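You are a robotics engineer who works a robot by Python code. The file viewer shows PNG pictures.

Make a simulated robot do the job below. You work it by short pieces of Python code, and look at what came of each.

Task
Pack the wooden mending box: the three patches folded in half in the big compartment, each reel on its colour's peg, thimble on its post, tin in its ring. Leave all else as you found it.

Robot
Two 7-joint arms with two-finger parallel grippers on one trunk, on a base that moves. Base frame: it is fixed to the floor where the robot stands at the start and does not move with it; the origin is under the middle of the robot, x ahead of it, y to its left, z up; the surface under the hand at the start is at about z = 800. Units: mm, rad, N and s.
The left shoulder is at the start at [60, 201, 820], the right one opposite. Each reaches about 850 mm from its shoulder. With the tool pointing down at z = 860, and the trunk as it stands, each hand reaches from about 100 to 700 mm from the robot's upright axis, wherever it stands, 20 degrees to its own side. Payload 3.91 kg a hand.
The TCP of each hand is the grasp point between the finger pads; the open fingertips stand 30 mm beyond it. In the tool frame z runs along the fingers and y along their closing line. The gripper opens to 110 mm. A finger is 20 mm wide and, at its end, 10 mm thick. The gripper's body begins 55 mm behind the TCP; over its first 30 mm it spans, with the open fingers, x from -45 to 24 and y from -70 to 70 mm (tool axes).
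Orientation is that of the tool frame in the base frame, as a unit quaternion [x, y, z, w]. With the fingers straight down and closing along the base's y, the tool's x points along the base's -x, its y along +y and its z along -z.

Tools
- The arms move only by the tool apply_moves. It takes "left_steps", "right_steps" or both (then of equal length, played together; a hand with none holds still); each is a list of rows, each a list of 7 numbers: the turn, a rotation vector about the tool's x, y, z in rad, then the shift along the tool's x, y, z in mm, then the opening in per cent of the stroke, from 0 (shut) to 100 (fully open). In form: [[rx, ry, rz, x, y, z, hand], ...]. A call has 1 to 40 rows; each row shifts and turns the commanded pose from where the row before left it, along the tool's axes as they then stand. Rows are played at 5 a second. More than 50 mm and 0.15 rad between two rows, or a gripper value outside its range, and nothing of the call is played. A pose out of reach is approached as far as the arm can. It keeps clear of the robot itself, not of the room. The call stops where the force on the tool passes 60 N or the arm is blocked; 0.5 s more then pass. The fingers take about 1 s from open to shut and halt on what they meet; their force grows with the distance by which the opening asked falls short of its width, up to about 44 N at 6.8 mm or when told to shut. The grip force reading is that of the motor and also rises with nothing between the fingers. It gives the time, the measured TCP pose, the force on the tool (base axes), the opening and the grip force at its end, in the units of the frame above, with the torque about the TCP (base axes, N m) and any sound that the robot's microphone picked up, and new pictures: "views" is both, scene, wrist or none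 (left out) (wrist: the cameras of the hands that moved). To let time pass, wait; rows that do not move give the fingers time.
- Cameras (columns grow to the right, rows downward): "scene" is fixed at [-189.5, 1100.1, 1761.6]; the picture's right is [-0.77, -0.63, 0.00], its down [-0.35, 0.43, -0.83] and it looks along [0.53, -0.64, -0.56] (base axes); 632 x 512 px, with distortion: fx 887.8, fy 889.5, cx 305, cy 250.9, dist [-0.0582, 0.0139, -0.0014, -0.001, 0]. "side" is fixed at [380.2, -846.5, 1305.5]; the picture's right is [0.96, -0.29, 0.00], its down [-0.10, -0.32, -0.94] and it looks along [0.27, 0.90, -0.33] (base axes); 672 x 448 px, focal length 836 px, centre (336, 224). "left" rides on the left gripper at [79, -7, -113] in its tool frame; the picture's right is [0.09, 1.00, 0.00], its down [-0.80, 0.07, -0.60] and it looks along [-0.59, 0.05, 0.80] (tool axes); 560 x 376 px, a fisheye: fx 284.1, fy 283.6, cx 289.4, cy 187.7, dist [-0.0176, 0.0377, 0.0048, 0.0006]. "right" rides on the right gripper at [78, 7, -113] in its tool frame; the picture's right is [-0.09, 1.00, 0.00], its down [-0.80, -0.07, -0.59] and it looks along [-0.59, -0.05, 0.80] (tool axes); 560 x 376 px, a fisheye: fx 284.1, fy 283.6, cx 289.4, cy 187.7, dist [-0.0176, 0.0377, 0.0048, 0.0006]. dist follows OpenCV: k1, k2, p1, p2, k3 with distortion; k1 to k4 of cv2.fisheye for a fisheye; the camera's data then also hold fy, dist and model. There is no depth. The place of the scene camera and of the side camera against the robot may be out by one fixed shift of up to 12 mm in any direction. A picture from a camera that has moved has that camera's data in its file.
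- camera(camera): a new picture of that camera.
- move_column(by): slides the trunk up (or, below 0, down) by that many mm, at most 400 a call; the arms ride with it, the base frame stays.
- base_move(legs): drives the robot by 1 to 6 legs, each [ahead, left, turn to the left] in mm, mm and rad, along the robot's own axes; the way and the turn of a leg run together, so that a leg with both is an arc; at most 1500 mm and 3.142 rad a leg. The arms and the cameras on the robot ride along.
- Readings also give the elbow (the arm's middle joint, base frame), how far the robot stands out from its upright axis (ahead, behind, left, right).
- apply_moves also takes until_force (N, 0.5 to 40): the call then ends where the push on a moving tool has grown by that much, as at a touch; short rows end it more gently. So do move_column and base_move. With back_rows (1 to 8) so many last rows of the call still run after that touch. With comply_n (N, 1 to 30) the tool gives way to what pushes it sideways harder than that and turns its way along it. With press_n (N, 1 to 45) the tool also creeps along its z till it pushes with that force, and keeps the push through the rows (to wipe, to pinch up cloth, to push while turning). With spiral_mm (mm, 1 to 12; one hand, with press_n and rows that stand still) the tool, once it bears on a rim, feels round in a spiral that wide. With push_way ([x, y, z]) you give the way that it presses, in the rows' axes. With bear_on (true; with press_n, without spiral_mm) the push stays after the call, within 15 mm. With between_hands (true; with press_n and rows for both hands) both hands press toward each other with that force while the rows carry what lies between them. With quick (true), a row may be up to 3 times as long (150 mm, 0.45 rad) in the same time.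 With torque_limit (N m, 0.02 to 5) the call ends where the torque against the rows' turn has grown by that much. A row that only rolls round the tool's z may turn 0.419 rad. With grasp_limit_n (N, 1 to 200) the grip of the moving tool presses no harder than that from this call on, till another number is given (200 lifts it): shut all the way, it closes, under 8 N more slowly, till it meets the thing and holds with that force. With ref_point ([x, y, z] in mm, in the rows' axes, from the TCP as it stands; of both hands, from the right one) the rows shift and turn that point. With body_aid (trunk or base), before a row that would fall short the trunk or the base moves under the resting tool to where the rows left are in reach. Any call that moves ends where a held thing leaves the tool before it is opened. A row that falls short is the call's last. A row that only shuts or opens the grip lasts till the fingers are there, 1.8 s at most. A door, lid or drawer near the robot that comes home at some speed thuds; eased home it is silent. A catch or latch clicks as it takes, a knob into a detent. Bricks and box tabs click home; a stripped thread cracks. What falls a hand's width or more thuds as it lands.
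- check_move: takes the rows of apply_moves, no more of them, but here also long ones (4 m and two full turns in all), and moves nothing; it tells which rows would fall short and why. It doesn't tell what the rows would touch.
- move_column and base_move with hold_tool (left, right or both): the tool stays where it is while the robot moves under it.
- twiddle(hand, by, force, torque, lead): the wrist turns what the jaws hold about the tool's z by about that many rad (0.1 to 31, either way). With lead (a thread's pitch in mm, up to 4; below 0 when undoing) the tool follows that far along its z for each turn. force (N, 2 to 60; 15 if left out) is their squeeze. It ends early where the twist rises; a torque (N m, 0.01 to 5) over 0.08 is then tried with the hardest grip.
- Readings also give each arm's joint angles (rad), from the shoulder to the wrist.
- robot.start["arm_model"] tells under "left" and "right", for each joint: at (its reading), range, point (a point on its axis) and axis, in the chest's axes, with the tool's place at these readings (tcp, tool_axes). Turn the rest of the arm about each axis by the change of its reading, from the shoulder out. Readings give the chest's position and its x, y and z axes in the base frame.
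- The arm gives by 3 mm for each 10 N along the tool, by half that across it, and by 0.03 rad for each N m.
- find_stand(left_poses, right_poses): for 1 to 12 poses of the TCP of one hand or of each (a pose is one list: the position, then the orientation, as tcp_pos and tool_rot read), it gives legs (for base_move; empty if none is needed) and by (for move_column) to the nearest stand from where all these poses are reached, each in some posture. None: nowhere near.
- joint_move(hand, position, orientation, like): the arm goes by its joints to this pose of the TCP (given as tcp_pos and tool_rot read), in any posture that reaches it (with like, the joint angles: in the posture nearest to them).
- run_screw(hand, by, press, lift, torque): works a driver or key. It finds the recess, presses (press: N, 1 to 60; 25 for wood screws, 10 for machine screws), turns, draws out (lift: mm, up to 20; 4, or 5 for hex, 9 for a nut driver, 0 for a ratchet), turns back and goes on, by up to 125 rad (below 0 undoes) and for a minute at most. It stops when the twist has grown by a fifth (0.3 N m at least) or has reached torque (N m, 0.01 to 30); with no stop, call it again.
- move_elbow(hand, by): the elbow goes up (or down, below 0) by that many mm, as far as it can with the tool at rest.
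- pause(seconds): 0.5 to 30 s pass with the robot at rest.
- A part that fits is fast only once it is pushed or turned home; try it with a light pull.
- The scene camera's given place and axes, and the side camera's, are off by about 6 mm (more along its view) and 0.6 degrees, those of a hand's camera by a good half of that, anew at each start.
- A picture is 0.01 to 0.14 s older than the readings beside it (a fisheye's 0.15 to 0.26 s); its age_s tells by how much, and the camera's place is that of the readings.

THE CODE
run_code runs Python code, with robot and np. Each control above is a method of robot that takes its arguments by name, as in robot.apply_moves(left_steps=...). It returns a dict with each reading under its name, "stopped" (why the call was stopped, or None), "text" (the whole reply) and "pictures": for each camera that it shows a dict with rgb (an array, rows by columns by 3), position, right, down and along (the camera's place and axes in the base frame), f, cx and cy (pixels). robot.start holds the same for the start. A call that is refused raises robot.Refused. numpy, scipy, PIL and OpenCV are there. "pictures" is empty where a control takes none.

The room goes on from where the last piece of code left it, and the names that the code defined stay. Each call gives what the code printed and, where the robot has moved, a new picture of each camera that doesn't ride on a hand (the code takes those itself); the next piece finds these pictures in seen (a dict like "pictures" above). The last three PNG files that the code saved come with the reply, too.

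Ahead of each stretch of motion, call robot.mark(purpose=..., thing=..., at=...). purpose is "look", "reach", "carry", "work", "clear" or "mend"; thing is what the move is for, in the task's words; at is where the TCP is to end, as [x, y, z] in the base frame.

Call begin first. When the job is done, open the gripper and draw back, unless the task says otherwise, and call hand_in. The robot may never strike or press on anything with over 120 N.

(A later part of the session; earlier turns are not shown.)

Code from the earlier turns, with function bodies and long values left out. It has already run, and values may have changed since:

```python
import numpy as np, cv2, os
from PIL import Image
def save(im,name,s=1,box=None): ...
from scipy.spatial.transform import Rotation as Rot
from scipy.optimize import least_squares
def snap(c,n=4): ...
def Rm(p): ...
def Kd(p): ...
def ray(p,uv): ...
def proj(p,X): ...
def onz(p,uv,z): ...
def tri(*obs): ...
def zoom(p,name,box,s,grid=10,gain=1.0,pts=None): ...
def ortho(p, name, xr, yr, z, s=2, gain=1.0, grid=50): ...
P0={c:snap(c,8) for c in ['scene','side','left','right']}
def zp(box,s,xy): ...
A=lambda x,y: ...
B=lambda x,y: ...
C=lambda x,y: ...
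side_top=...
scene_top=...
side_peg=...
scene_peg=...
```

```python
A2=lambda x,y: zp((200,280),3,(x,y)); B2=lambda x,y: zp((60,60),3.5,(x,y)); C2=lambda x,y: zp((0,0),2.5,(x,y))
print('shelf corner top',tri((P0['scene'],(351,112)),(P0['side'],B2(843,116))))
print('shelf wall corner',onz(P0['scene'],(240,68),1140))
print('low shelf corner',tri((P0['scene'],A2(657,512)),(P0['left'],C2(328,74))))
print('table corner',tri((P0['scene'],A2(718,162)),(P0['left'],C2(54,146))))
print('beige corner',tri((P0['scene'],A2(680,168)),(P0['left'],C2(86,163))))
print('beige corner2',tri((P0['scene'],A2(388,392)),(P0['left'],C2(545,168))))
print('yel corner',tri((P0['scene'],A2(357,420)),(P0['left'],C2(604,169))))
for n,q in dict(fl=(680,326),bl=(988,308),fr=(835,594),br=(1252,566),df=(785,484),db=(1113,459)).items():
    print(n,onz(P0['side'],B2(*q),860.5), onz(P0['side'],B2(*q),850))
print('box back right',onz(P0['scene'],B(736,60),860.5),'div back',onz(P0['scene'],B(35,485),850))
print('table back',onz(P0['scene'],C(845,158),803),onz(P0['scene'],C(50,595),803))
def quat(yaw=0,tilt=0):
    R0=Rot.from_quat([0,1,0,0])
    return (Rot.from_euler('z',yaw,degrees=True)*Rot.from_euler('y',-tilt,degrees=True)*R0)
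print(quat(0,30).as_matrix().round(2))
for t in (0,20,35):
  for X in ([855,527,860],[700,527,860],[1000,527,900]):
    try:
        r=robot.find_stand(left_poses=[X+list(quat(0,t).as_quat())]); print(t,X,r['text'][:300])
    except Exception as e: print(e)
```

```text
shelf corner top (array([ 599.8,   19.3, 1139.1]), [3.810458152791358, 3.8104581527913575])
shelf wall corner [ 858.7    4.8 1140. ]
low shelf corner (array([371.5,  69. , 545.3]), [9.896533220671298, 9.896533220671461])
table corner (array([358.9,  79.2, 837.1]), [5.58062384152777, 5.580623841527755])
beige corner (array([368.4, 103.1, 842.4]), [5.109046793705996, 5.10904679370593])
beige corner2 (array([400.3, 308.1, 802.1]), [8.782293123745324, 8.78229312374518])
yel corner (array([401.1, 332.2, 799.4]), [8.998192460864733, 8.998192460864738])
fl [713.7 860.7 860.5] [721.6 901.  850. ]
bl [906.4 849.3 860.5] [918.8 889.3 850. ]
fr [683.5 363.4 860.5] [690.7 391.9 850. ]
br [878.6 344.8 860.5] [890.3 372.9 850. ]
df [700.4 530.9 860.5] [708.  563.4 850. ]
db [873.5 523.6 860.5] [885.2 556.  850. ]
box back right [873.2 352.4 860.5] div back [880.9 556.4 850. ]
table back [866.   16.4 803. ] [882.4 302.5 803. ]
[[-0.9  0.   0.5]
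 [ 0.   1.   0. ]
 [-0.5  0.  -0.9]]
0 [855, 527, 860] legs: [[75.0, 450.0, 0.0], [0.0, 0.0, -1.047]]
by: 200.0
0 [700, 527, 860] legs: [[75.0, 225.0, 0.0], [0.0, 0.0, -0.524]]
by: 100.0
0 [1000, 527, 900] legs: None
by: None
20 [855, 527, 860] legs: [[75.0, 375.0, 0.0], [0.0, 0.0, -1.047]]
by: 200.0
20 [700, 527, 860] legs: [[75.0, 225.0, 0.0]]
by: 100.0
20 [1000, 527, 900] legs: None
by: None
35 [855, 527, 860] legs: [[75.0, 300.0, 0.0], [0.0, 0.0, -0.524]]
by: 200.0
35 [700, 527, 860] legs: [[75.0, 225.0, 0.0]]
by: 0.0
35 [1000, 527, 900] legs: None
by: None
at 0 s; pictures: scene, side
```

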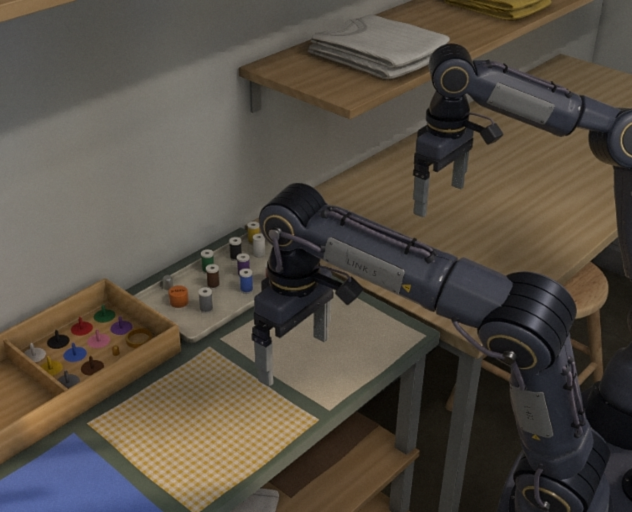

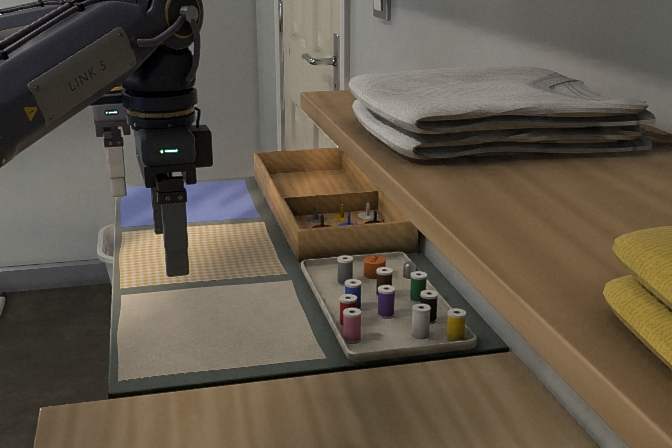

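```python
def pose(r,h): return np.array(r[h+'_tcp_pos'],float),Rot.from_quat(r[h+'_tool_rot'])
def tipc(w=109.8):
    return np.array([[x,s*(w/2+t),30.] for s in(-1,1) for t in(0,10) for x in(-10,10)])
S0=robot.start
def tips(r,h):
    p,R=pose(r,h); return p+R.apply(tipc(r[h+'_gripper_width']))
def tile(names,out):
    ims=[Image.open(n) for n in names]; W=sum(i.width for i in ims); H=max(i.height for i in ims)
    o=Image.new('RGB',(W,H)); x=0
    for i in ims: o.paste(i,(x,0)); x+=i.width
    o.save(out)
    for n in names: os.remove(n)
allt=np.r_[tips(S0,'left'),tips(S0,'right')]
zoom(P0['scene'],'t1.png',(245,315,345,395),7,gain=1.6,pts=proj(P0['scene'],allt))
zoom(P0['scene'],'t2.png',(400,160,480,240),7,gain=1.6,pts=proj(P0['scene'],allt))
tile(['t1.png','t2.png'],'a.png')
zoom(P0['side'],'b.png',(95,170,205,290),8,gain=2,pts=proj(P0['side'],allt))
zoom(P0['left'],'t1.png',(160,115,205,185),8,gain=1.3,pts=proj(P0['left'],tips(S0,'left')))
zoom(P0['left'],'t2.png',(370,125,415,195),8,gain=1.3,pts=proj(P0['left'],tips(S0,'left')))
zoom(P0['right'],'t3.png',(170,125,215,195),8,gain=1.3,pts=proj(P0['right'],tips(S0,'right')))
zoom(P0['right'],'t4.png',(380,110,425,180),8,gain=1.3,pts=proj(P0['right'],tips(S0,'right')))
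tile(['t1.png','t2.png','t3.png','t4.png'],'c.png')
print(tipc()); 
for c in P0: print(c,proj(P0[c],allt).round(1).tolist())
```

```text
[[-10.  -54.9  30. ]
 [ 10.  -54.9  30. ]
 [-10.  -64.9  30. ]
 [ 10.  -64.9  30. ]
 [-10.   54.9  30. ]
 [ 10.   54.9  30. ]
 [-10.   64.9  30. ]
 [ 10.   64.9  30. ]]
scene [[320.2, 337.8], [331.2, 343.4], [324.5, 334.3], [335.5, 339.9], [269.9, 377.9], [281.1, 384.3], [265.0, 381.8], [276.3, 388.2], [458.8, 185.1], [468.8, 188.7], [461.8, 182.8], [471.7, 186.5], [424.4, 210.6], [434.7, 214.6], [421.1, 213.1], [431.4, 217.1]]
side [[122.6, 199.0], [108.0, 200.2], [123.0, 201.1], [108.4, 202.3], [118.2, 178.3], [104.8, 179.4], [117.9, 176.6], [104.5, 177.6], [181.9, 277.4], [160.5, 279.8], [183.3, 281.4], [161.6, 283.9], [169.0, 238.9], [149.9, 240.8], [168.0, 235.8], [149.1, 237.6]]
left [[198.1, 159.7], [195.4, 130.0], [182.8, 158.8], [179.4, 129.5], [375.3, 172.7], [383.3, 144.7], [389.7, 174.0], [398.4, 146.6], [-129.8, 195.3], [-140.9, 181.3], [-132.7, 194.6], [-143.6, 180.8], [-92.1, 204.4], [-104.3, 188.2], [-87.9, 205.4], [-100.2, 188.9]]
right [[625.3, 100.7], [632.2, 83.6], [620.9, 100.1], [627.7, 82.8], [666.4, 106.2], [673.5, 91.5], [669.6, 106.6], [676.6, 92.1], [202.3, 172.0], [194.1, 143.7], [187.8, 173.4], [179.0, 145.7], [381.1, 158.7], [383.7, 128.7], [396.4, 157.8], [399.9, 128.2]]
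at 0 s; pictures: a.png, b.png, c.png
```

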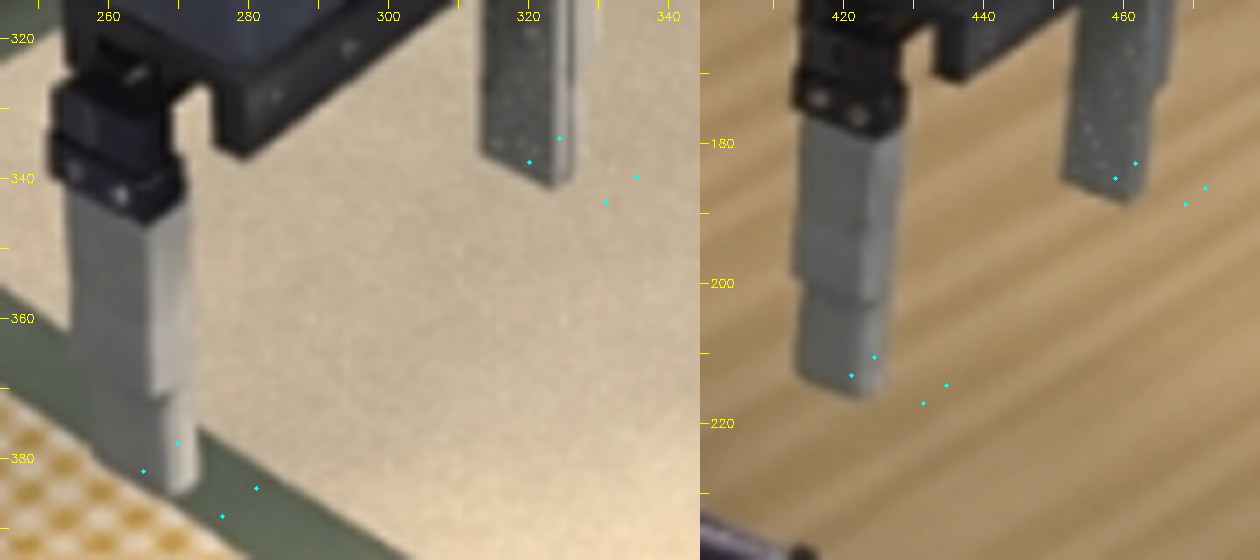

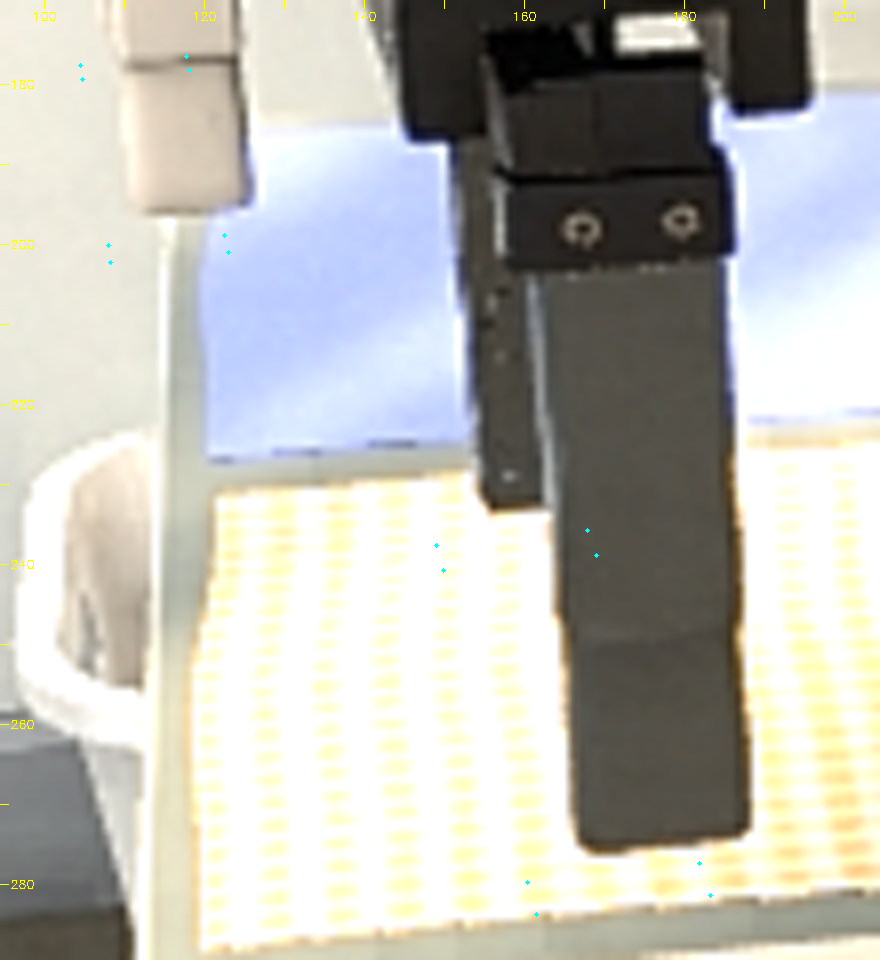

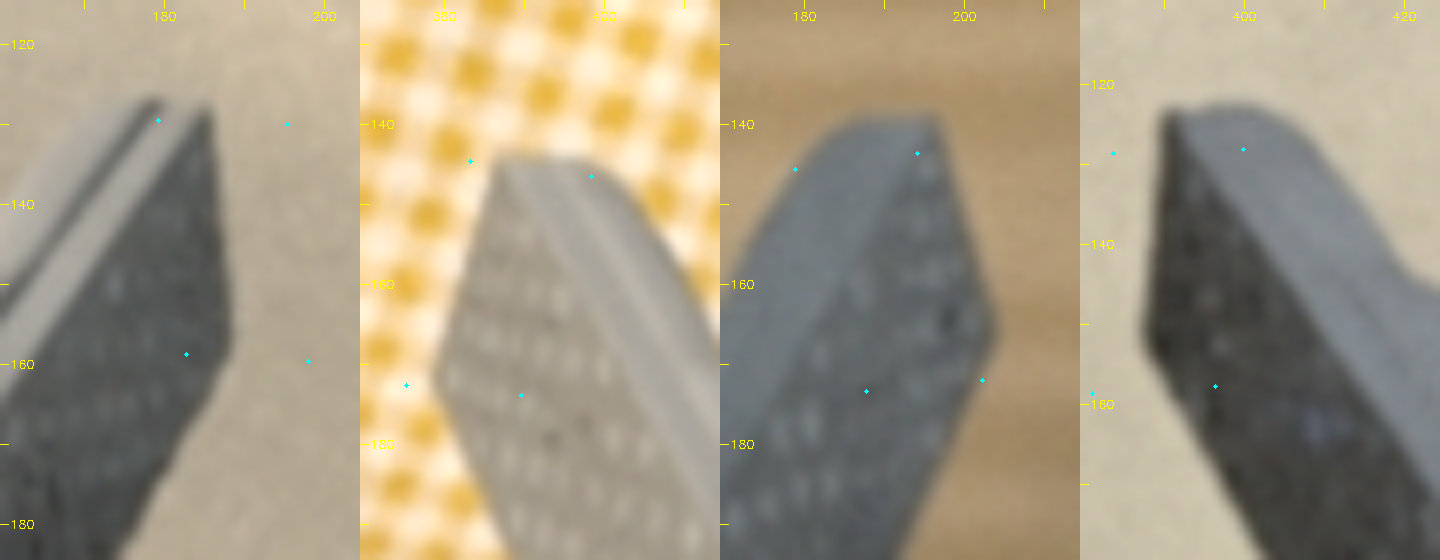

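```python
def sheet(items,name,half=10,s=10,cols=7,gain=1.3):
    # items: (label,pic,uv); red cross at uv; ticks each 1 px via scale s
    tiles=[]
    for lab,p,uv in items:
        M=np.array([[1/s,0,uv[0]-half],[0,1/s,uv[1]-half]])
        im=cv2.warpAffine(p['rgb'],M,(2*half*s,2*half*s),flags=cv2.INTER_CUBIC|cv2.WARP_INVERSE_MAP)
        im=np.clip(im*float(gain),0,255).astype(np.uint8).copy()
        cv2.drawMarker(im,(half*s,half*s),(255,0,0),cv2.MARKER_CROSS,9,1)
        cv2.putText(im,lab,(2,12),0,.45,(255,255,0),1); cv2.rectangle(im,(0,0),(2*half*s-1,2*half*s-1),(0,0,0),1)
        tiles.append(im)
    while len(tiles)%cols: tiles.append(np.zeros_like(tiles[0]))
    Image.fromarray(np.vstack([np.hstack(tiles[i:i+cols]) for i in range(0,len(tiles),cols)])).save(name)
# corners: n/f near/far, r/l right/left
pick={
('scene','be_nr'):A2(680,168),('scene','be_nl'):A2(388,392),('scene','be_fl'):C(699,938),('scene','ye_nr'):A2(357,420),('scene','ye_fr'):A2(29,199),('scene','ye_fl'):(87,423),('scene','bl_fr'):(74,433),
('side','be_nr'):(118,380),('side','be_fr'):A(281,1005),('side','be_fl'):A(72,541),('side','be_nl'):B2(213,824),('side','ye_nr'):B2(209,800),('side','ye_fr'):B2(796,748),('side','ye_fl'):B2(715,566),('side','ye_nl'):B2(217,602),('side','bl_nr'):B2(215,587),('side','bl_fr'):B2(703,549),('side','bl_fl'):B2(645,419),
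('left','be_nr'):C2(86,163),('left','be_nl'):C2(545,168),('left','ye_nr'):C2(604,169),('left','ye_nl'):C2(1145,282),('left','bl_nr'):C2(1184,292),('left','be_fr'):(75,215),('left','bl_fl'):(502,258),
('right','be_nr'):(379,16),('right','be_nl'):(537,46),('right','be_fr'):(360,190),('right','be_fl'):(491,187),('right','ye_nr'):(548,48),('right','ye_fr'):(500,186)}
sheet([(k[0][:2]+' '+k[1],P0[k[0]],v) for k,v in pick.items()],'a.png')
zoom(P0['right'],'b.png',(480,185,560,275),12,gain=1.3)
```

```text
at 0 s; pictures: a.png, b.png
```

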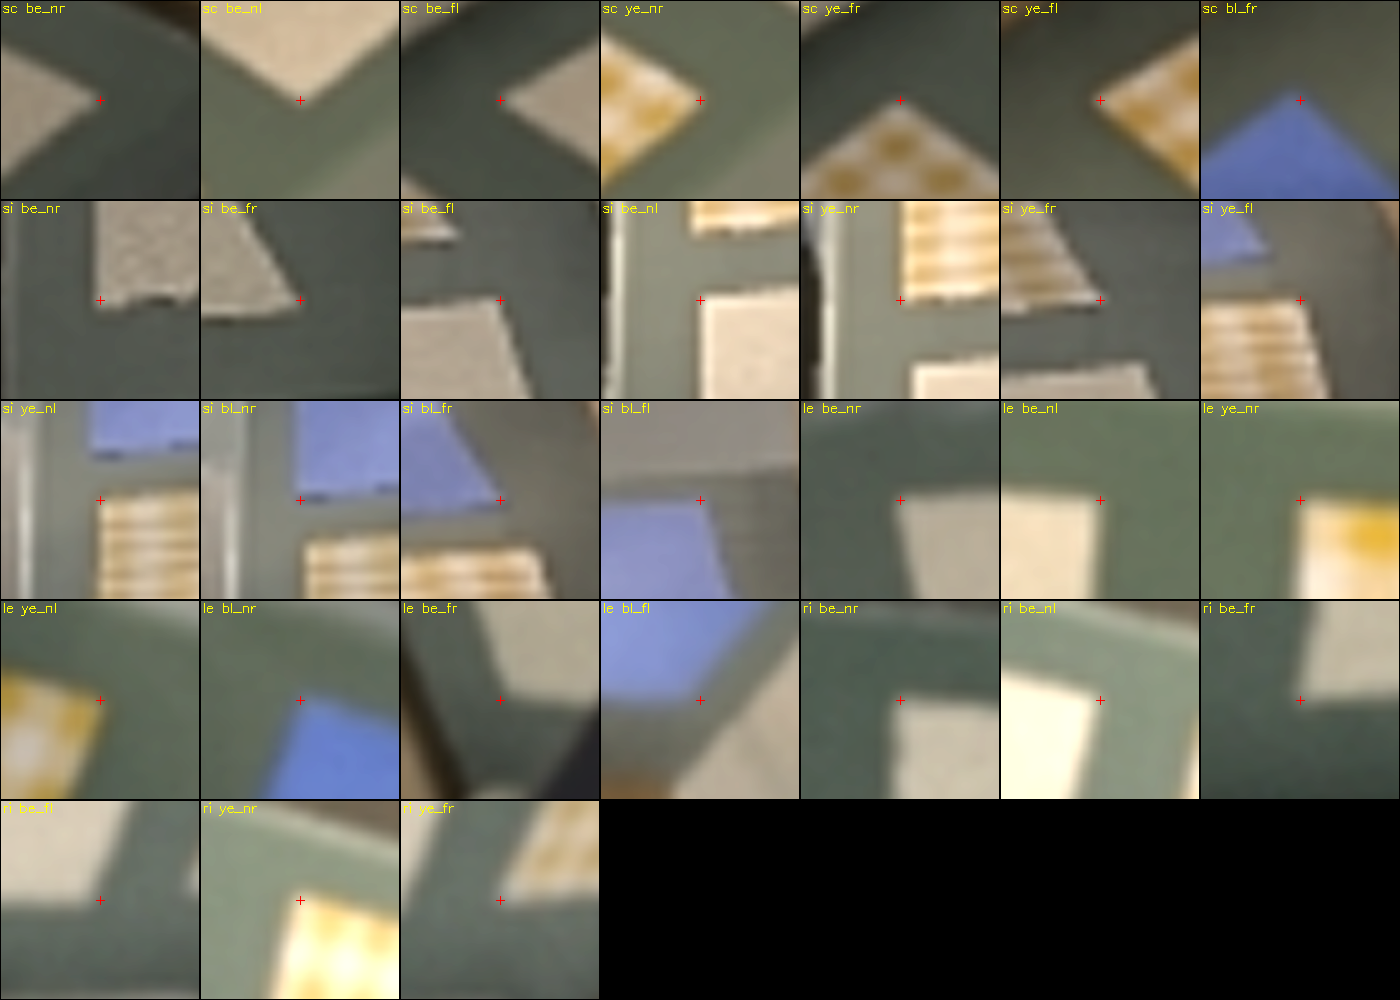

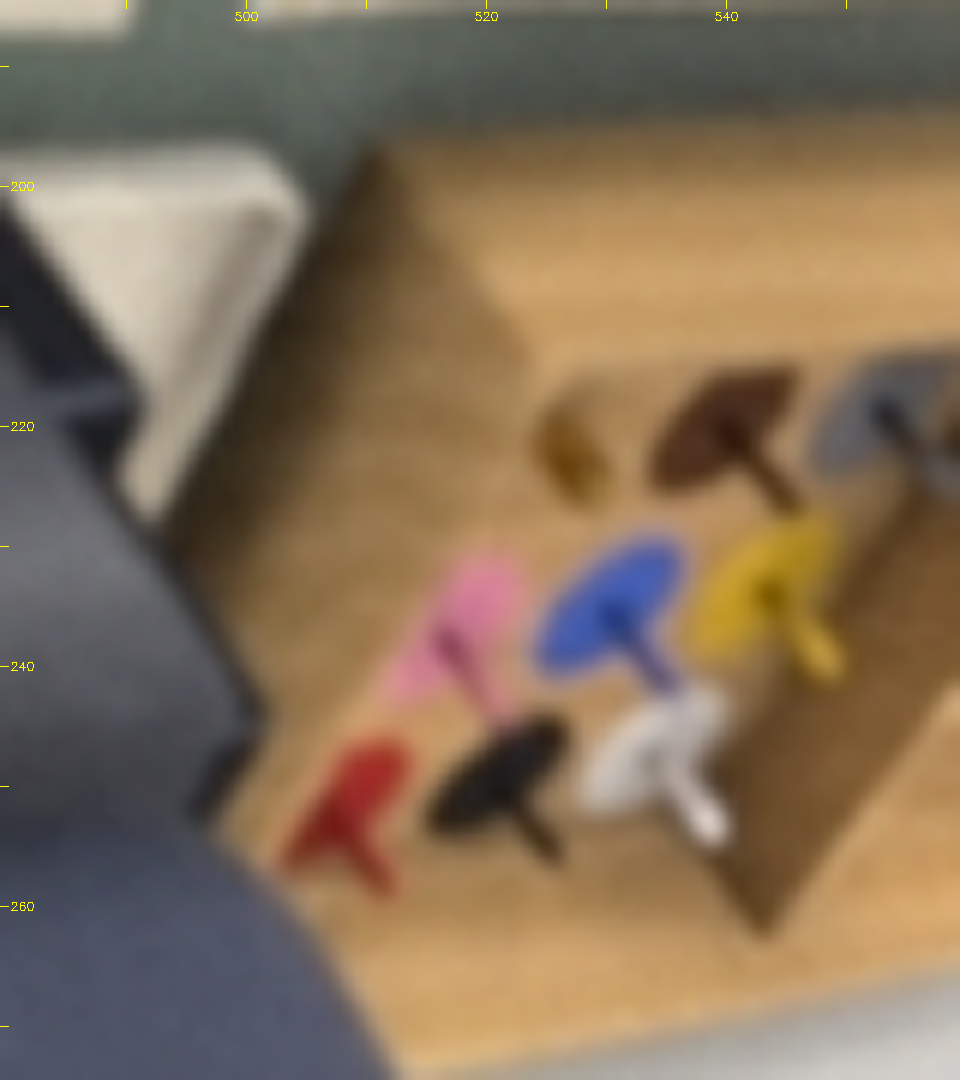

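```python
adj={('scene','be_fl'):(.5,0),('scene','bl_fr'):(-.4,-1.2),('side','be_nr'):(-.3,.7),('side','be_fr'):(0,.5),('side','be_fl'):(-.4,-.2),('side','be_nl'):(.2,-.3),('side','ye_nr'):(.3,0),('side','ye_nl'):(0,-.5),('side','bl_nr'):(-.3,-.2),('side','bl_fr'):(.2,.3),
('left','be_nr'):(-.3,-.5),('left','be_nl'):(0,-.5),('left','ye_nl'):(.3,0),('left','bl_nr'):(0,-.9),('left','be_fr'):(.5,-.3),('left','bl_fl'):(-1,-.3),('right','be_nr'):(-.5,-.3),('right','be_nl'):(0,-.8),('right','be_fr'):(-.2,.2),('right','be_fl'):(-.8,.5),('right','ye_nr'):(-.3,-1),('right','ye_fr'):(0,0)}
for c in ('left','right'):
    P0[c]['cam']=c; P0[c]['tool']=pose(S0,c)
for c in ('scene','side'): P0[c]['cam']=c
OBS=[] # (pic, name or fixed point, uv, sigma)
for k,v in pick.items(): OBS.append((P0[k[0]],k[1],np.array(v,float)+adj.get(k,(0,0)),0.5))
for k,v in side_top.items():
    if k in scene_top: OBS+= [(P0['side'],'r_'+k,v,.4),(P0['scene'],'r_'+k,scene_top[k],.4)]
for k,v in side_peg.items(): OBS+= [(P0['side'],'p_'+k,v+[0,.5],.6),(P0['scene'],'p_'+k,scene_peg[k]+[0,.7],.6)]
D=lambda x,y: zp((480,185),12,(x,y))
for k,v in dict(red=(390,888),black=(556,855),white=(718,838),yellow=(833,673),pink=(505,720),blue=(675,692),brown=(796,508)).items(): OBS.append((P0['right'],'p_'+k,D(*v),.8))
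OBS+=[(P0['scene'],'box_b',B(1266,565),.7),(P0['side'],'box_b',A(106,432),.7),(P0['right'],'box_b',D(378,146),.8)]
OBS+=[(P0['scene'],'lowshelf',A2(657,512),1),(P0['left'],'lowshelf',C2(328,74),1)]
OBS+=[(P0['scene'],'shelf',np.array((351,112.)),1.5),(P0['side'],'shelf',B2(843,116),1)]
def T(h,x,y,r=S0): return ('tip',pose(r,h),x,y)
T1=lambda x,y: zp((245,315),7,(x,y)); T2=lambda x,y: zp((400,160),7,(x-700,y)); T3=lambda x,y: zp((95,170),8,(x,y))
OBS+=[(P0['scene'],T('left',-10,-54.9),T1(480,153),.6),(P0['scene'],T('left',10,-54.9),T1(553,191),.6),(P0['scene'],T('left',10,54.9),T1(200,480),.8),
(P0['scene'],T('right',-10,-54.9),T2(1061,180),.6),(P0['scene'],T('right',10,-54.9),T2(1129,207),.6),(P0['scene'],T('right',10,54.9),T2(885,388),.8),
(P0['side'],T('right',-10,-62),T3(751,838),1),(P0['side'],T('right',10,-62),T3(577,857),1),(P0['side'],T('right',10,54.9),T3(481,512),.7),(P0['side'],T('left',-10,-62),T3(252,206),1),(P0['side'],T('left',10,-62),T3(133,216),1),
(P0['left'],T('left',10,-54.9),zp((160,115),8,(211,103)),.7),(P0['left'],T('left',-10,-54.9),zp((160,115),8,(233,347)),1),(P0['left'],T('left',10,54.9),zp((370,125),8,(137,156)),.7),(P0['left'],T('left',-10,54.9),zp((370,125),8,(71,377)),1),
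(P0['right'],T('right',10,-54.9),zp((170,125),8,(218,113)),.7),(P0['right'],T('right',-10,-54.9),zp((170,125),8,(277,332)),1),(P0['right'],T('right',10,54.9),zp((380,110),8,(82,108)),.7),(P0['right'],T('right',-10,54.9),zp((380,110),8,(63,338)),1)]
CAMS=['scene','side','left','right']
CAL={c:np.zeros(6) for c in CAMS}
def cal(p,d=None):
    d=CAL[p['cam']] if d is None else d
    q=dict(p); M=Rm(p); u,s,vt=np.linalg.svd(M); M=u@vt
    q['position']=p['position']+d[:3]@M
    q['right'],q['down'],q['along']=Rot.from_rotvec(d[3:]/1000).as_matrix().T@M
    return q
PLANE={'be_':'tab','ye_':'tab','bl_':'tab','r_':'reel','p_':'peg'}
def BA(OBS,verbose=True):
    names=sorted({o[1] for o in OBS if isinstance(o[1],str)})
    X0=[]
    for n in names:
        ob=[(cal(o[0]),o[2]) for o in OBS if isinstance(o[1],str) and o[1]==n]
        X0.append(tri(*ob)[0] if len(ob)>1 else onz(ob[0][0],ob[0][1],803))
    pl=sorted(set(PLANE.values()))
    x0=np.r_[np.concatenate([CAL[c] for c in CAMS]),[30,0,0],[820.]*len(pl),np.ravel(X0)]
    ix={n:i for i,n in enumerate(names)}; k0=27+len(pl)
    groups={}
    for j,o in enumerate(OBS): groups.setdefault(id(o[0]),[]).append(j)
    def f(x,det=False):
        X=x[k0:].reshape(-1,3); E=np.zeros((len(OBS),2)); 
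        for g in groups.values():
            p=OBS[g[0]][0]; i=CAMS.index(p['cam']); q=cal(p,x[6*i:6*i+6])
            W=[X[ix[OBS[j][1]]] if isinstance(OBS[j][1],str) else OBS[j][1][1][0]+OBS[j][1][1][1].apply([OBS[j][1][2]+np.sign(OBS[j][1][2])*x[26],OBS[j][1][3]+np.sign(OBS[j][1][3])*x[25],x[24]]) for j in g]
            E[g]=np.atleast_2d(proj(q,W))-np.array([OBS[j][2] for j in g])
        if det: return E
        r=[(E/np.array([o[3] for o in OBS])[:,None]).ravel()]
        for i,c in enumerate(CAMS):
            r.append(x[6*i:6*i+6]/(np.array([7,7,12,8,8,8]) if i<2 else np.array([2.5,2.5,5,5,5,5])))
        r.append([(x[24]-30)/1.,x[25]/.5,x[26]/.5])
        r.append([(X[ix[n],2]-x[27+pl.index(v)])/.5 for n in names for k,v in PLANE.items() if n.startswith(k)])
        r.append((x[27:k0]-820)/1000)
        return np.concatenate(r)
    s=least_squares(f,x0,loss='soft_l1',f_scale=2); x=s.x
    cov=np.linalg.pinv(s.jac.T@s.jac); sd=np.sqrt(np.diag(cov))
    for i,c in enumerate(CAMS): CAL[c]=x[6*i:6*i+6].copy(); print(c,CAL[c],sd[6*i:6*i+6])
    print('tip',x[24:27],dict(zip(pl,x[27:k0].round(1))),sd[27:k0],'cost',s.cost,len(OBS))
    E=f(x,True)
    for o,e in zip(OBS,E):
        if np.linalg.norm(e)>2*o[3]: print('  res',o[0]['cam'],o[1] if isinstance(o[1],str) else o[1][2:],e)
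    W={n:x[k0+3*i:k0+3*i+3] for n,i in ix.items()}
    if verbose:
        for n,i in ix.items(): print(n,W[n],sd[k0+3*i:k0+3*i+3])
    return W
W=BA(OBS)
```

```text
scene [  3.9  -0.9 -13.1  -1.    5.3  -2.9] [3.6 3.5 3.8 2.4 2.6 1.6]
side [-3.8  2.2 -1.2 -5.3 -0.6  0.4] [1.5 1.5 3.2 1.2 1.5 1.9]
left [ 2.  -0.2  9.3 -0.2 -1.2 -1.1] [0.5 0.8 1.2 2.8 2.4 1.5]
right [-1.9  3.3  2.  -0.1 -4.1  3.7] [0.5 0.7 1.2 2.4 2.2 1.6]
tip [30.   0.7 -0.4] {'peg': np.float64(830.5), 'reel': np.float64(842.5), 'tab': np.float64(799.6)} [1.4 1.3 1.2] cost 18.828444775096152 96
be_fl [647.4 288.1 799.7] [1.1 1.1 1.3]
be_fr [630.7  38.2 799.8] [0.9 0.8 1.3]
be_nl [396.7 306.5 799.7] [0.6 0.5 1.2]
be_nr [379.8  56.6 799.3] [0.6 0.6 1.2]
bl_fl [680.2 837.8 799.5] [1.9 3.3 1.3]
bl_fr [664.1 587.5 799.7] [1.4 1.5 1.3]
bl_nr [413.3 604.8 799.5] [0.9 1.6 1.3]
box_b [674.5 353.5 801. ] [1.4 1.4 1.6]
lowshelf [374.   47.9 514.9] [2.7 5.4 7.7]
p_black [845.9 473.4 830.4] [1.8 1.7 1.4]
p_blue [797.7 476.6 830.5] [1.6 1.6 1.4]
p_brown [750.3 479.5 830.4] [1.5 1.5 1.4]
p_grey [752.7 528.  830.6] [1.6 1.6 1.4]
p_pink [794.5 428.5 830.3] [1.6 1.5 1.4]
p_red [842.9 425.5 830.4] [1.7 1.6 1.4]
p_white [849.1 521.6 830.7] [1.8 1.7 1.4]
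p_yellow [801.2 524.1 830.8] [1.7 1.7 1.4]
r_black [789.4  94.4 842.4] [1.4 1.2 1.3]
r_blue [703.5 158.7 842.6] [1.1 1.1 1.3]
r_brown [759.7 187.2 842.5] [1.3 1.2 1.3]
r_green [800.7 159.  842.5] [1.4 1.2 1.3]
r_grey [719.6 246.8 842.5] [1.2 1.1 1.3]
r_purple [740.2 126.  842.6] [1.2 1.2 1.3]
r_white [762.6  56.6 842.6] [1.3 1.2 1.3]
r_yellow [800.6  31.  842.4] [1.5 1.3 1.3]
shelf [ 594.     6.7 1137.5] [1.3 3.2 1.6]
ye_fl [664.1 562.1 799.4] [1.3 1.5 1.3]
ye_fr [647.3 313.3 799.6] [1.1 1.1 1.3]
ye_nl [413.7 580.7 799.7] [0.9 1.4 1.3]
ye_nr [396.8 331.1 799.5] [0.6 0.5 1.2]
at 0 s; pictures: none, as the robot has not moved
```

```python
sc,si,le,ri=[cal(P0[c]) for c in CAMS]
YAW=-3.85; Rt=Rot.from_euler('z',YAW,degrees=True)
tf=lambda X: Rt.inv().apply(X)
ft=lambda X: Rt.apply(X)
for n in W: print(n,tf(W[n]))
c=tri((sc,B(1243,385)),(si,A(108,240)))[0]; print('box top corner',tf(c)); zt=c[2]
for n,q in dict(fl=(680,326),bl=(988,308),fr=(835,594),br=(1252,566)).items(): print(n,tf(onz(si,B2(*q),zt)))
print('div',tf(tri((sc,B(35,485)),(si,B2(1113,459)))[0]),tf(tri((sc,B(478,835)),(si,B2(785,484)))[0]))
print('box back right',tf(onz(sc,B(736,60),zt)))
print('table back',tf(onz(sc,C(845,158),799)),tf(onz(sc,C(50,595),799)))
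print('shelf wall corner',tf(onz(sc,(240,68),1137.5)))
print('floor corners',[tf(onz(si,B2(*q),805)) for q in [(738,398),(986,382),(822,545),(1110,527)]])
print('wall front', tf(onz(le,C2(54,146),799)), tf(onz(le,C2(1400,340),799)))
for u in (860,880):
  for uv in [(0,20),(72,0)]:
    d=ray(sc,uv); 
    print(uv,[tf(onz(sc,uv,z)) for z in (1137,1300,1400,1500)])
ortho(sc,'a.png',(660,920),(300,620),805,4,1.3)
ortho(si,'b.png',(600,950),(300,900),zt,2,1.3)
```

```text
be_fl [626.6 330.9 799.7]
be_fr [626.7  80.4 799.8]
be_nl [375.3 332.5 799.7]
be_nr [375.2  82.  799.3]
bl_fl [622.4 881.5 799.5]
bl_fr [623.2 630.7 799.7]
bl_nr [371.8 631.2 799.5]
box_b [649.2 397.9 801. ]
lowshelf [369.9  72.9 514.9]
p_black [812.2 529.1 830.4]
p_blue [763.8 529.1 830.5]
p_brown [716.4 528.8 830.4]
p_grey [715.5 577.4 830.6]
p_pink [763.9 480.9 830.3]
p_red [812.4 481.1 830.4]
p_white [812.2 577.4 830.7]
p_yellow [764.2 576.7 830.8]
r_black [781.2 147.2 842.4]
r_blue [691.2 205.5 842.6]
r_brown [745.4 237.8 842.5]
r_green [788.3 212.4 842.5]
r_grey [701.4 294.6 842.5]
r_purple [730.  175.5 842.6]
r_white [757.1 107.7 842.6]
r_yellow [796.7  84.6 842.4]
shelf [ 592.2   46.6 1137.5]
ye_fl [624.8 605.4 799.4]
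ye_fr [624.8 356.  799.6]
ye_nl [373.8 607.2 799.7]
ye_nr [373.7 356.9 799.5]
box top corner [650.6 398.4 855.1]
fl [646.1 883.4 855.1]
bl [836.5 883.7 855.1]
fr [650.7 397.7 855.1]
br [845.  391.5 855.1]
div [839.6 607.3 842.2] [663.7 604.7 842.4]
box back right [844.3 401.6 855.1]
table back [857.2  63.  799. ] [854.2 353.1 799. ]
shelf wall corner [ 855.9   48.5 1137.5]
floor corners [array([681.4, 893.2, 805. ]), array([837.7, 893.7, 805. ]), array([682.2, 609. , 805. ]), array([837. , 603.4, 805. ])]
wall front [366.1  60.5 799. ] [354.8 813.9 799. ]
(0, 20) [array([1409. ,  212.7, 1137. ]), array([ 975.7,  438.7, 1300. ]), array([ 709.8,  577.3, 1400. ]), array([ 444. ,  715.9, 1500. ])]
(72, 0) [array([1405.9,   35.7, 1137. ]), array([ 973.3,  307.3, 1300. ]), array([ 708. ,  473.9, 1400. ]), array([ 442.7,  640.5, 1500. ])]
(0, 20) [array([1409. ,  212.7, 1137. ]), array([ 975.7,  438.7, 1300. ]), array([ 709.8,  577.3, 1400. ]), array([ 444. ,  715.9, 1500. ])]
(72, 0) [array([1405.9,   35.7, 1137. ]), array([ 973.3,  307.3, 1300. ]), array([ 708. ,  473.9, 1400. ]), array([ 442.7,  640.5, 1500. ])]
at 0 s; pictures: a.png, b.png
```

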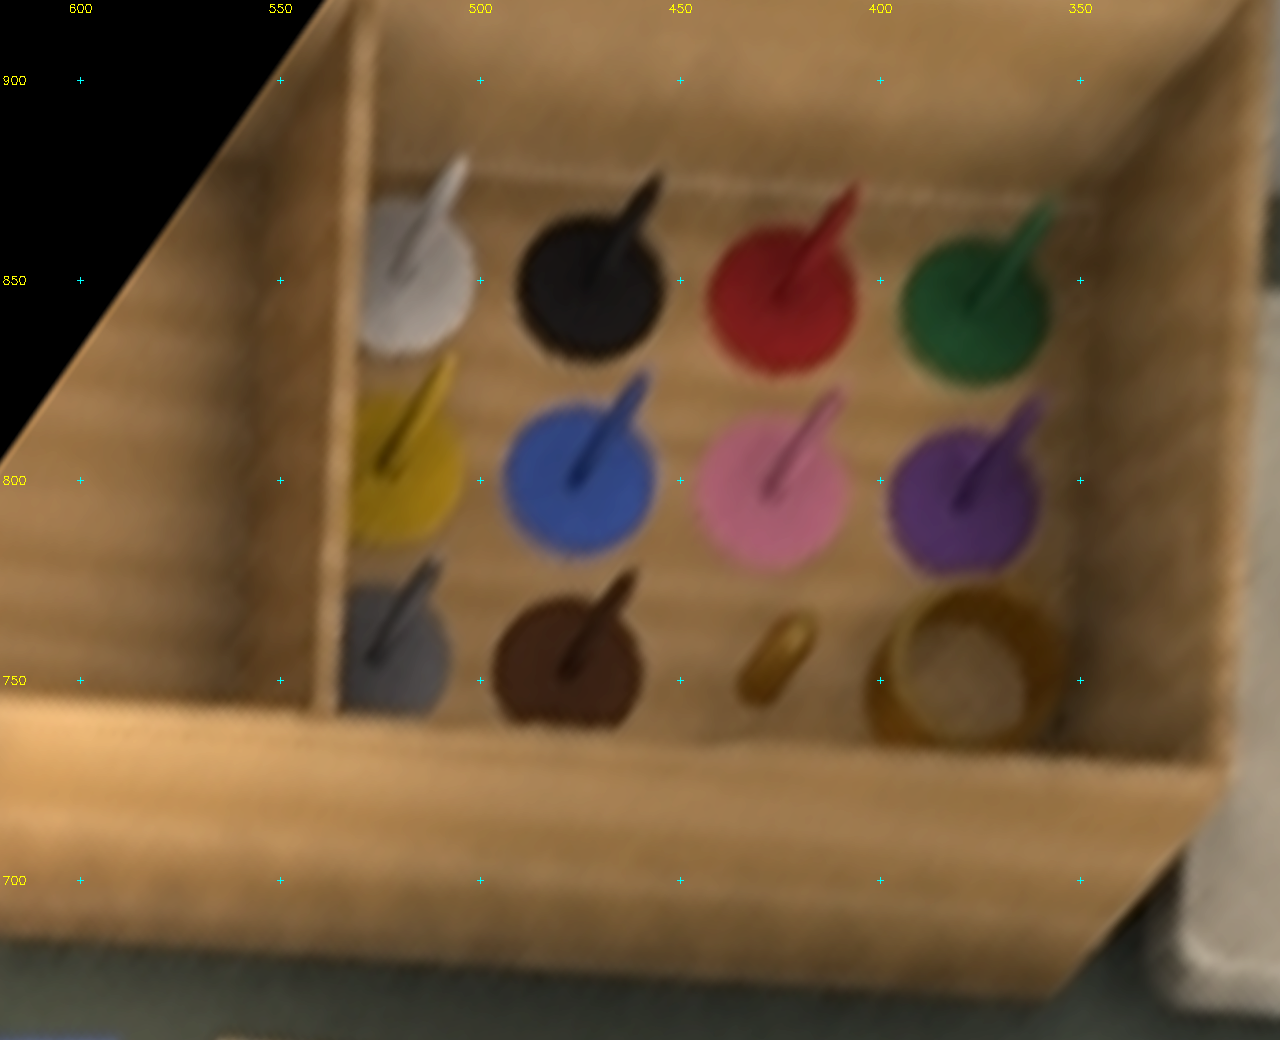

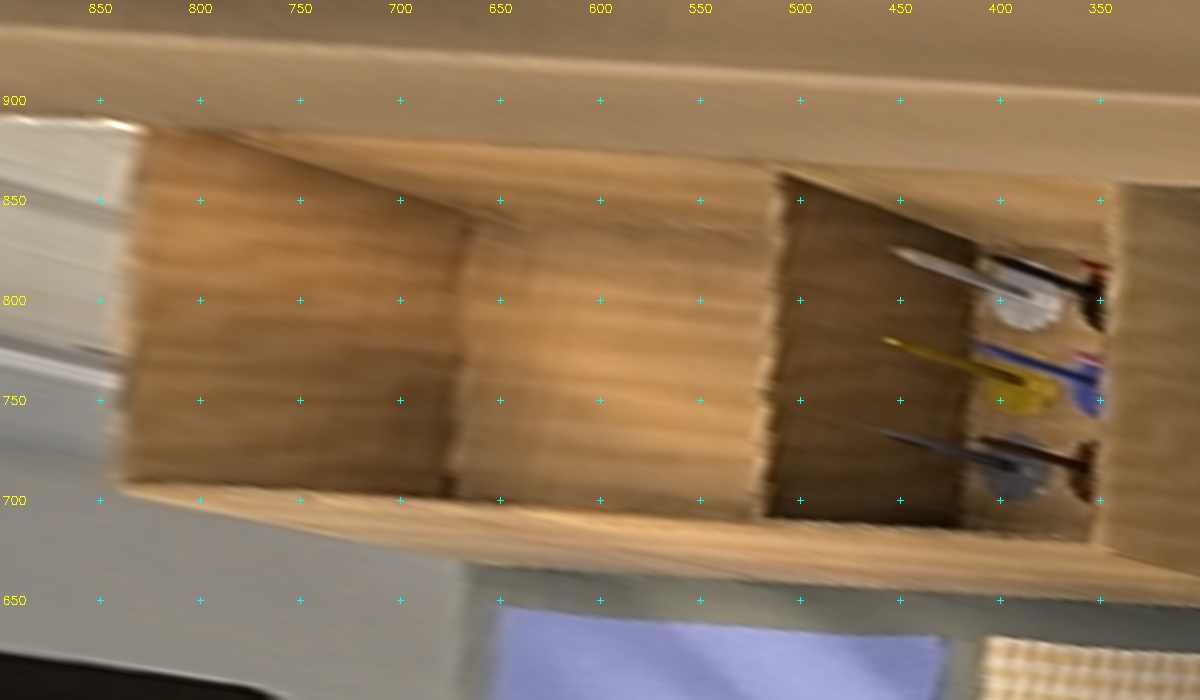

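```python
ST={'r':dict(S0)}
def upd(r):
    for k,v in r.items():
        if k not in('pictures',): ST['r'][k]=v
    return r
def cur(h): return pose(ST['r'],h)
GRIP={'left':100.,'right':100.}
def ori(yaw=0,tilt=0,az=0):
    # hand yawed by `yaw` about the vertical (table frame), then leaned so that the fingers point toward azimuth az
    ax=Rot.from_euler('z',az,degrees=True).apply([0,-1,0])
    return Rt*Rot.from_rotvec(np.radians(tilt)*ax)*Rot.from_euler('z',yaw,degrees=True)*Rot.from_quat([0,1,0,0])
def K(p=None,R=None,g=None,v=42,n=0): return dict(p=p,R=R,g=g,v=v,n=n)
def plan(keys,win=2.0,start=None):
    # keys: {hand:[K,...]} of equal length -> {hand:(rows,poses)}
    hs=list(keys); st={h:(start[h] if start else cur(h)+(GRIP[h],)) for h in hs}
    seq={h:[st[h]] for h in hs}; ts=[0.]
    for i in range(len(keys[hs[0]])):
        d=0.01
        for h in hs:
            k=keys[h][i]; p0,R0,g0=seq[h][-1]
            p=p0 if k['p'] is None else np.array(k['p'],float); R=R0 if k['R'] is None else k['R']; g=g0 if k['g'] is None else k['g']
            d=max(d,np.linalg.norm(p-p0)/k['v'],(R0.inv()*R).magnitude()/0.135,k['n']); seq[h].append((p,R,g))
        ts.append(ts[-1]+d)
    ts=np.array(ts); N=int(np.ceil(ts[-1]+win-1e-6)); ts=ts*(N-win)/ts[-1]
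    out={}
    for h in hs:
        R0=seq[h][0][1]
        V=np.array([np.r_[p,(R0.inv()*R).as_rotvec(),g] for p,R,g in seq[h]])
        rows=[];poses=[]; pp,RR=seq[h][0][:2]
        for j in range(1,N+1):
            t=j-np.linspace(0,win,21)
            x=np.array([np.interp(t,ts,V[:,c]).mean() for c in range(7)])
            p=x[:3];R=R0*Rot.from_rotvec(x[3:6])
            rows.append([float(a) for a in np.r_[(RR.inv()*R).as_rotvec(),RR.inv().apply(p-pp),np.clip(x[6],0,100)]]); poses.append((p,R,x[6])); pp,RR=p,R
        out[h]=(rows,poses)
    return out
def brief(r,hs=('left','right')):
    print('t',r.get('time'),'stopped:',r.get('stopped'))
    for h in hs:
        if h+'_tcp_pos' in r:
            p,R=pose(r,h); print(' ',h,'tf',tf(p),'F',r.get(h+'_force'),'T',r.get(h+'_wrist_torque'),'w',r.get(h+'_gripper_width'),'gf',r.get(h+'_grip_force'),'q',r.get(h+'_joint angles'),'elb',r.get(h+'_elbow'))
def run(pl,show=False,**kw):
    r=robot.apply_moves(**{h+'_steps':pl[h][0] for h in pl},**kw); upd(r)
    for h in pl: GRIP[h]=pl[h][0][-1][6]
    if show: print(r['text'])
    else: brief(r,list(pl))
    for h in pl:
        p,R=cur(h); print('  miss',h,tf(p-pl[h][1][-1][0]),round((R.inv()*pl[h][1][-1][1]).magnitude(),4))
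    return r
def chk(pl):
    r=robot.check_move(**{h+'_steps':pl[h][0] for h in pl}); print(len(list(pl.values())[0][0]),'rows:',r['text']); return r
def shot(c,n=4):
    p=snap(c,n); p['cam']=c
    if c in('left','right'): p['tool']=cur(c); p['w']=ST['r'][c+'_gripper_width']
    return p
def TP(u,v,z): return ft([u,v,z])
HS=90
def two(u,v,z,tilt=0,g=None,hs=None,**kw):
    # fingertip line at (u,v,z), both hands closing along u
    out={}
    for h,s in(('left',1),('right',-1)):
        R=ori(-90*s,tilt); out[h]=K(TP(u,v+s*(hs or HS),z)-R.apply([0,0,30]),R,g,**kw)
    return out
def both(*ks): return {h:[k[h] for k in ks] for h in('left','right')}
pl=plan(both(two(501,206.4,845,0,42),two(501,206.4,807,0,42,v=20)))
chk(pl)
print(np.array(pl['left'][0]).round(2))
```

```text
Traceback (most recent call last):
  File "code10", line 66, in <module>
    pl=plan(both(two(501,206.4,845,0,42),two(501,206.4,807,0,42,v=20)))
                                         ~~~^^^^^^^^^^^^^^^^^^^^^^^^^
TypeError: two() got multiple values for argument 'v'
at 0 s; pictures: none, as the robot has not moved
```

```python
def two(u,vv,z,tilt=0,g=None,hs=None,**kw):
    out={}
    for h,s in(('left',1),('right',-1)):
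        R=ori(-90*s,tilt); out[h]=K(TP(u,vv+s*(hs or HS),z)-R.apply([0,0,30]),R,g,**kw)
    return out
pl=plan(both(two(501,206.4,845,0,42),two(501,206.4,807,0,42,v=20)))
chk(pl)
print(np.round(pl['left'][0],2).tolist())
print(ori(-90,20).as_matrix().round(2).tolist())
q=lambda k:[float(a) for a in np.r_[k['p'],k['R'].as_quat()]]
ks=[two(828,743.5,985,35),two(828,743.5,915,35),two(708,743.5,822,20),two(499,481,800),two(498,756,800)]
print(robot.find_stand(left_poses=[q(k['left']) for k in ks],right_poses=[q(k['right']) for k in ks])['text'])
print(robot.find_stand(left_poses=[q(k['left']) for k in ks[:3]],right_poses=[q(k['right']) for k in ks[:3]])['text'])
```

```text
17 rows: every row is in reach
[[-0.0, -0.0, 0.03, -2.26, -2.35, 2.05, 98.83], [-0.0, -0.0, 0.09, -6.58, -6.42, 5.79, 95.53], [-0.0, -0.0, 0.13, -9.69, -7.83, 7.85, 91.06], [-0.0, -0.0, 0.13, -10.6, -6.55, 7.85, 86.59], [-0.0, -0.0, 0.13, -11.34, -5.16, 7.85, 82.11], [-0.0, -0.0, 0.13, -11.9, -3.69, 7.85, 77.64], [-0.0, -0.0, 0.13, -12.27, -2.17, 7.85, 73.17], [-0.0, -0.0, 0.13, -12.44, -0.6, 7.85, 68.7], [-0.0, -0.0, 0.13, -12.42, 0.97, 7.85, 64.23], [-0.0, -0.0, 0.13, -12.19, 2.53, 7.85, 59.76], [-0.0, -0.0, 0.13, -11.78, 4.04, 7.86, 55.29], [-0.0, -0.0, 0.13, -11.17, 5.5, 7.86, 50.81], [-0.0, -0.0, 0.13, -10.38, 6.85, 7.87, 46.35], [-0.0, -0.0, 0.09, -6.84, 5.88, 10.86, 43.11], [-0.0, -0.0, 0.03, -2.15, 2.22, 16.03, 42.0], [0.0, 0.0, 0.0, -0.0, 0.0, 13.83, 42.0], [0.0, 0.0, 0.0, -0.0, 0.0, 4.91, 42.0]]
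[[0.07, 0.94, 0.34], [1.0, -0.06, -0.02], [-0.0, 0.34, -0.94]]
legs: None
by: None
legs: [[600.0, 1200.0, 0.0], [0.0, 0.0, -1.047]]
by: 300.0
at 0 s; pictures: scene, side
```

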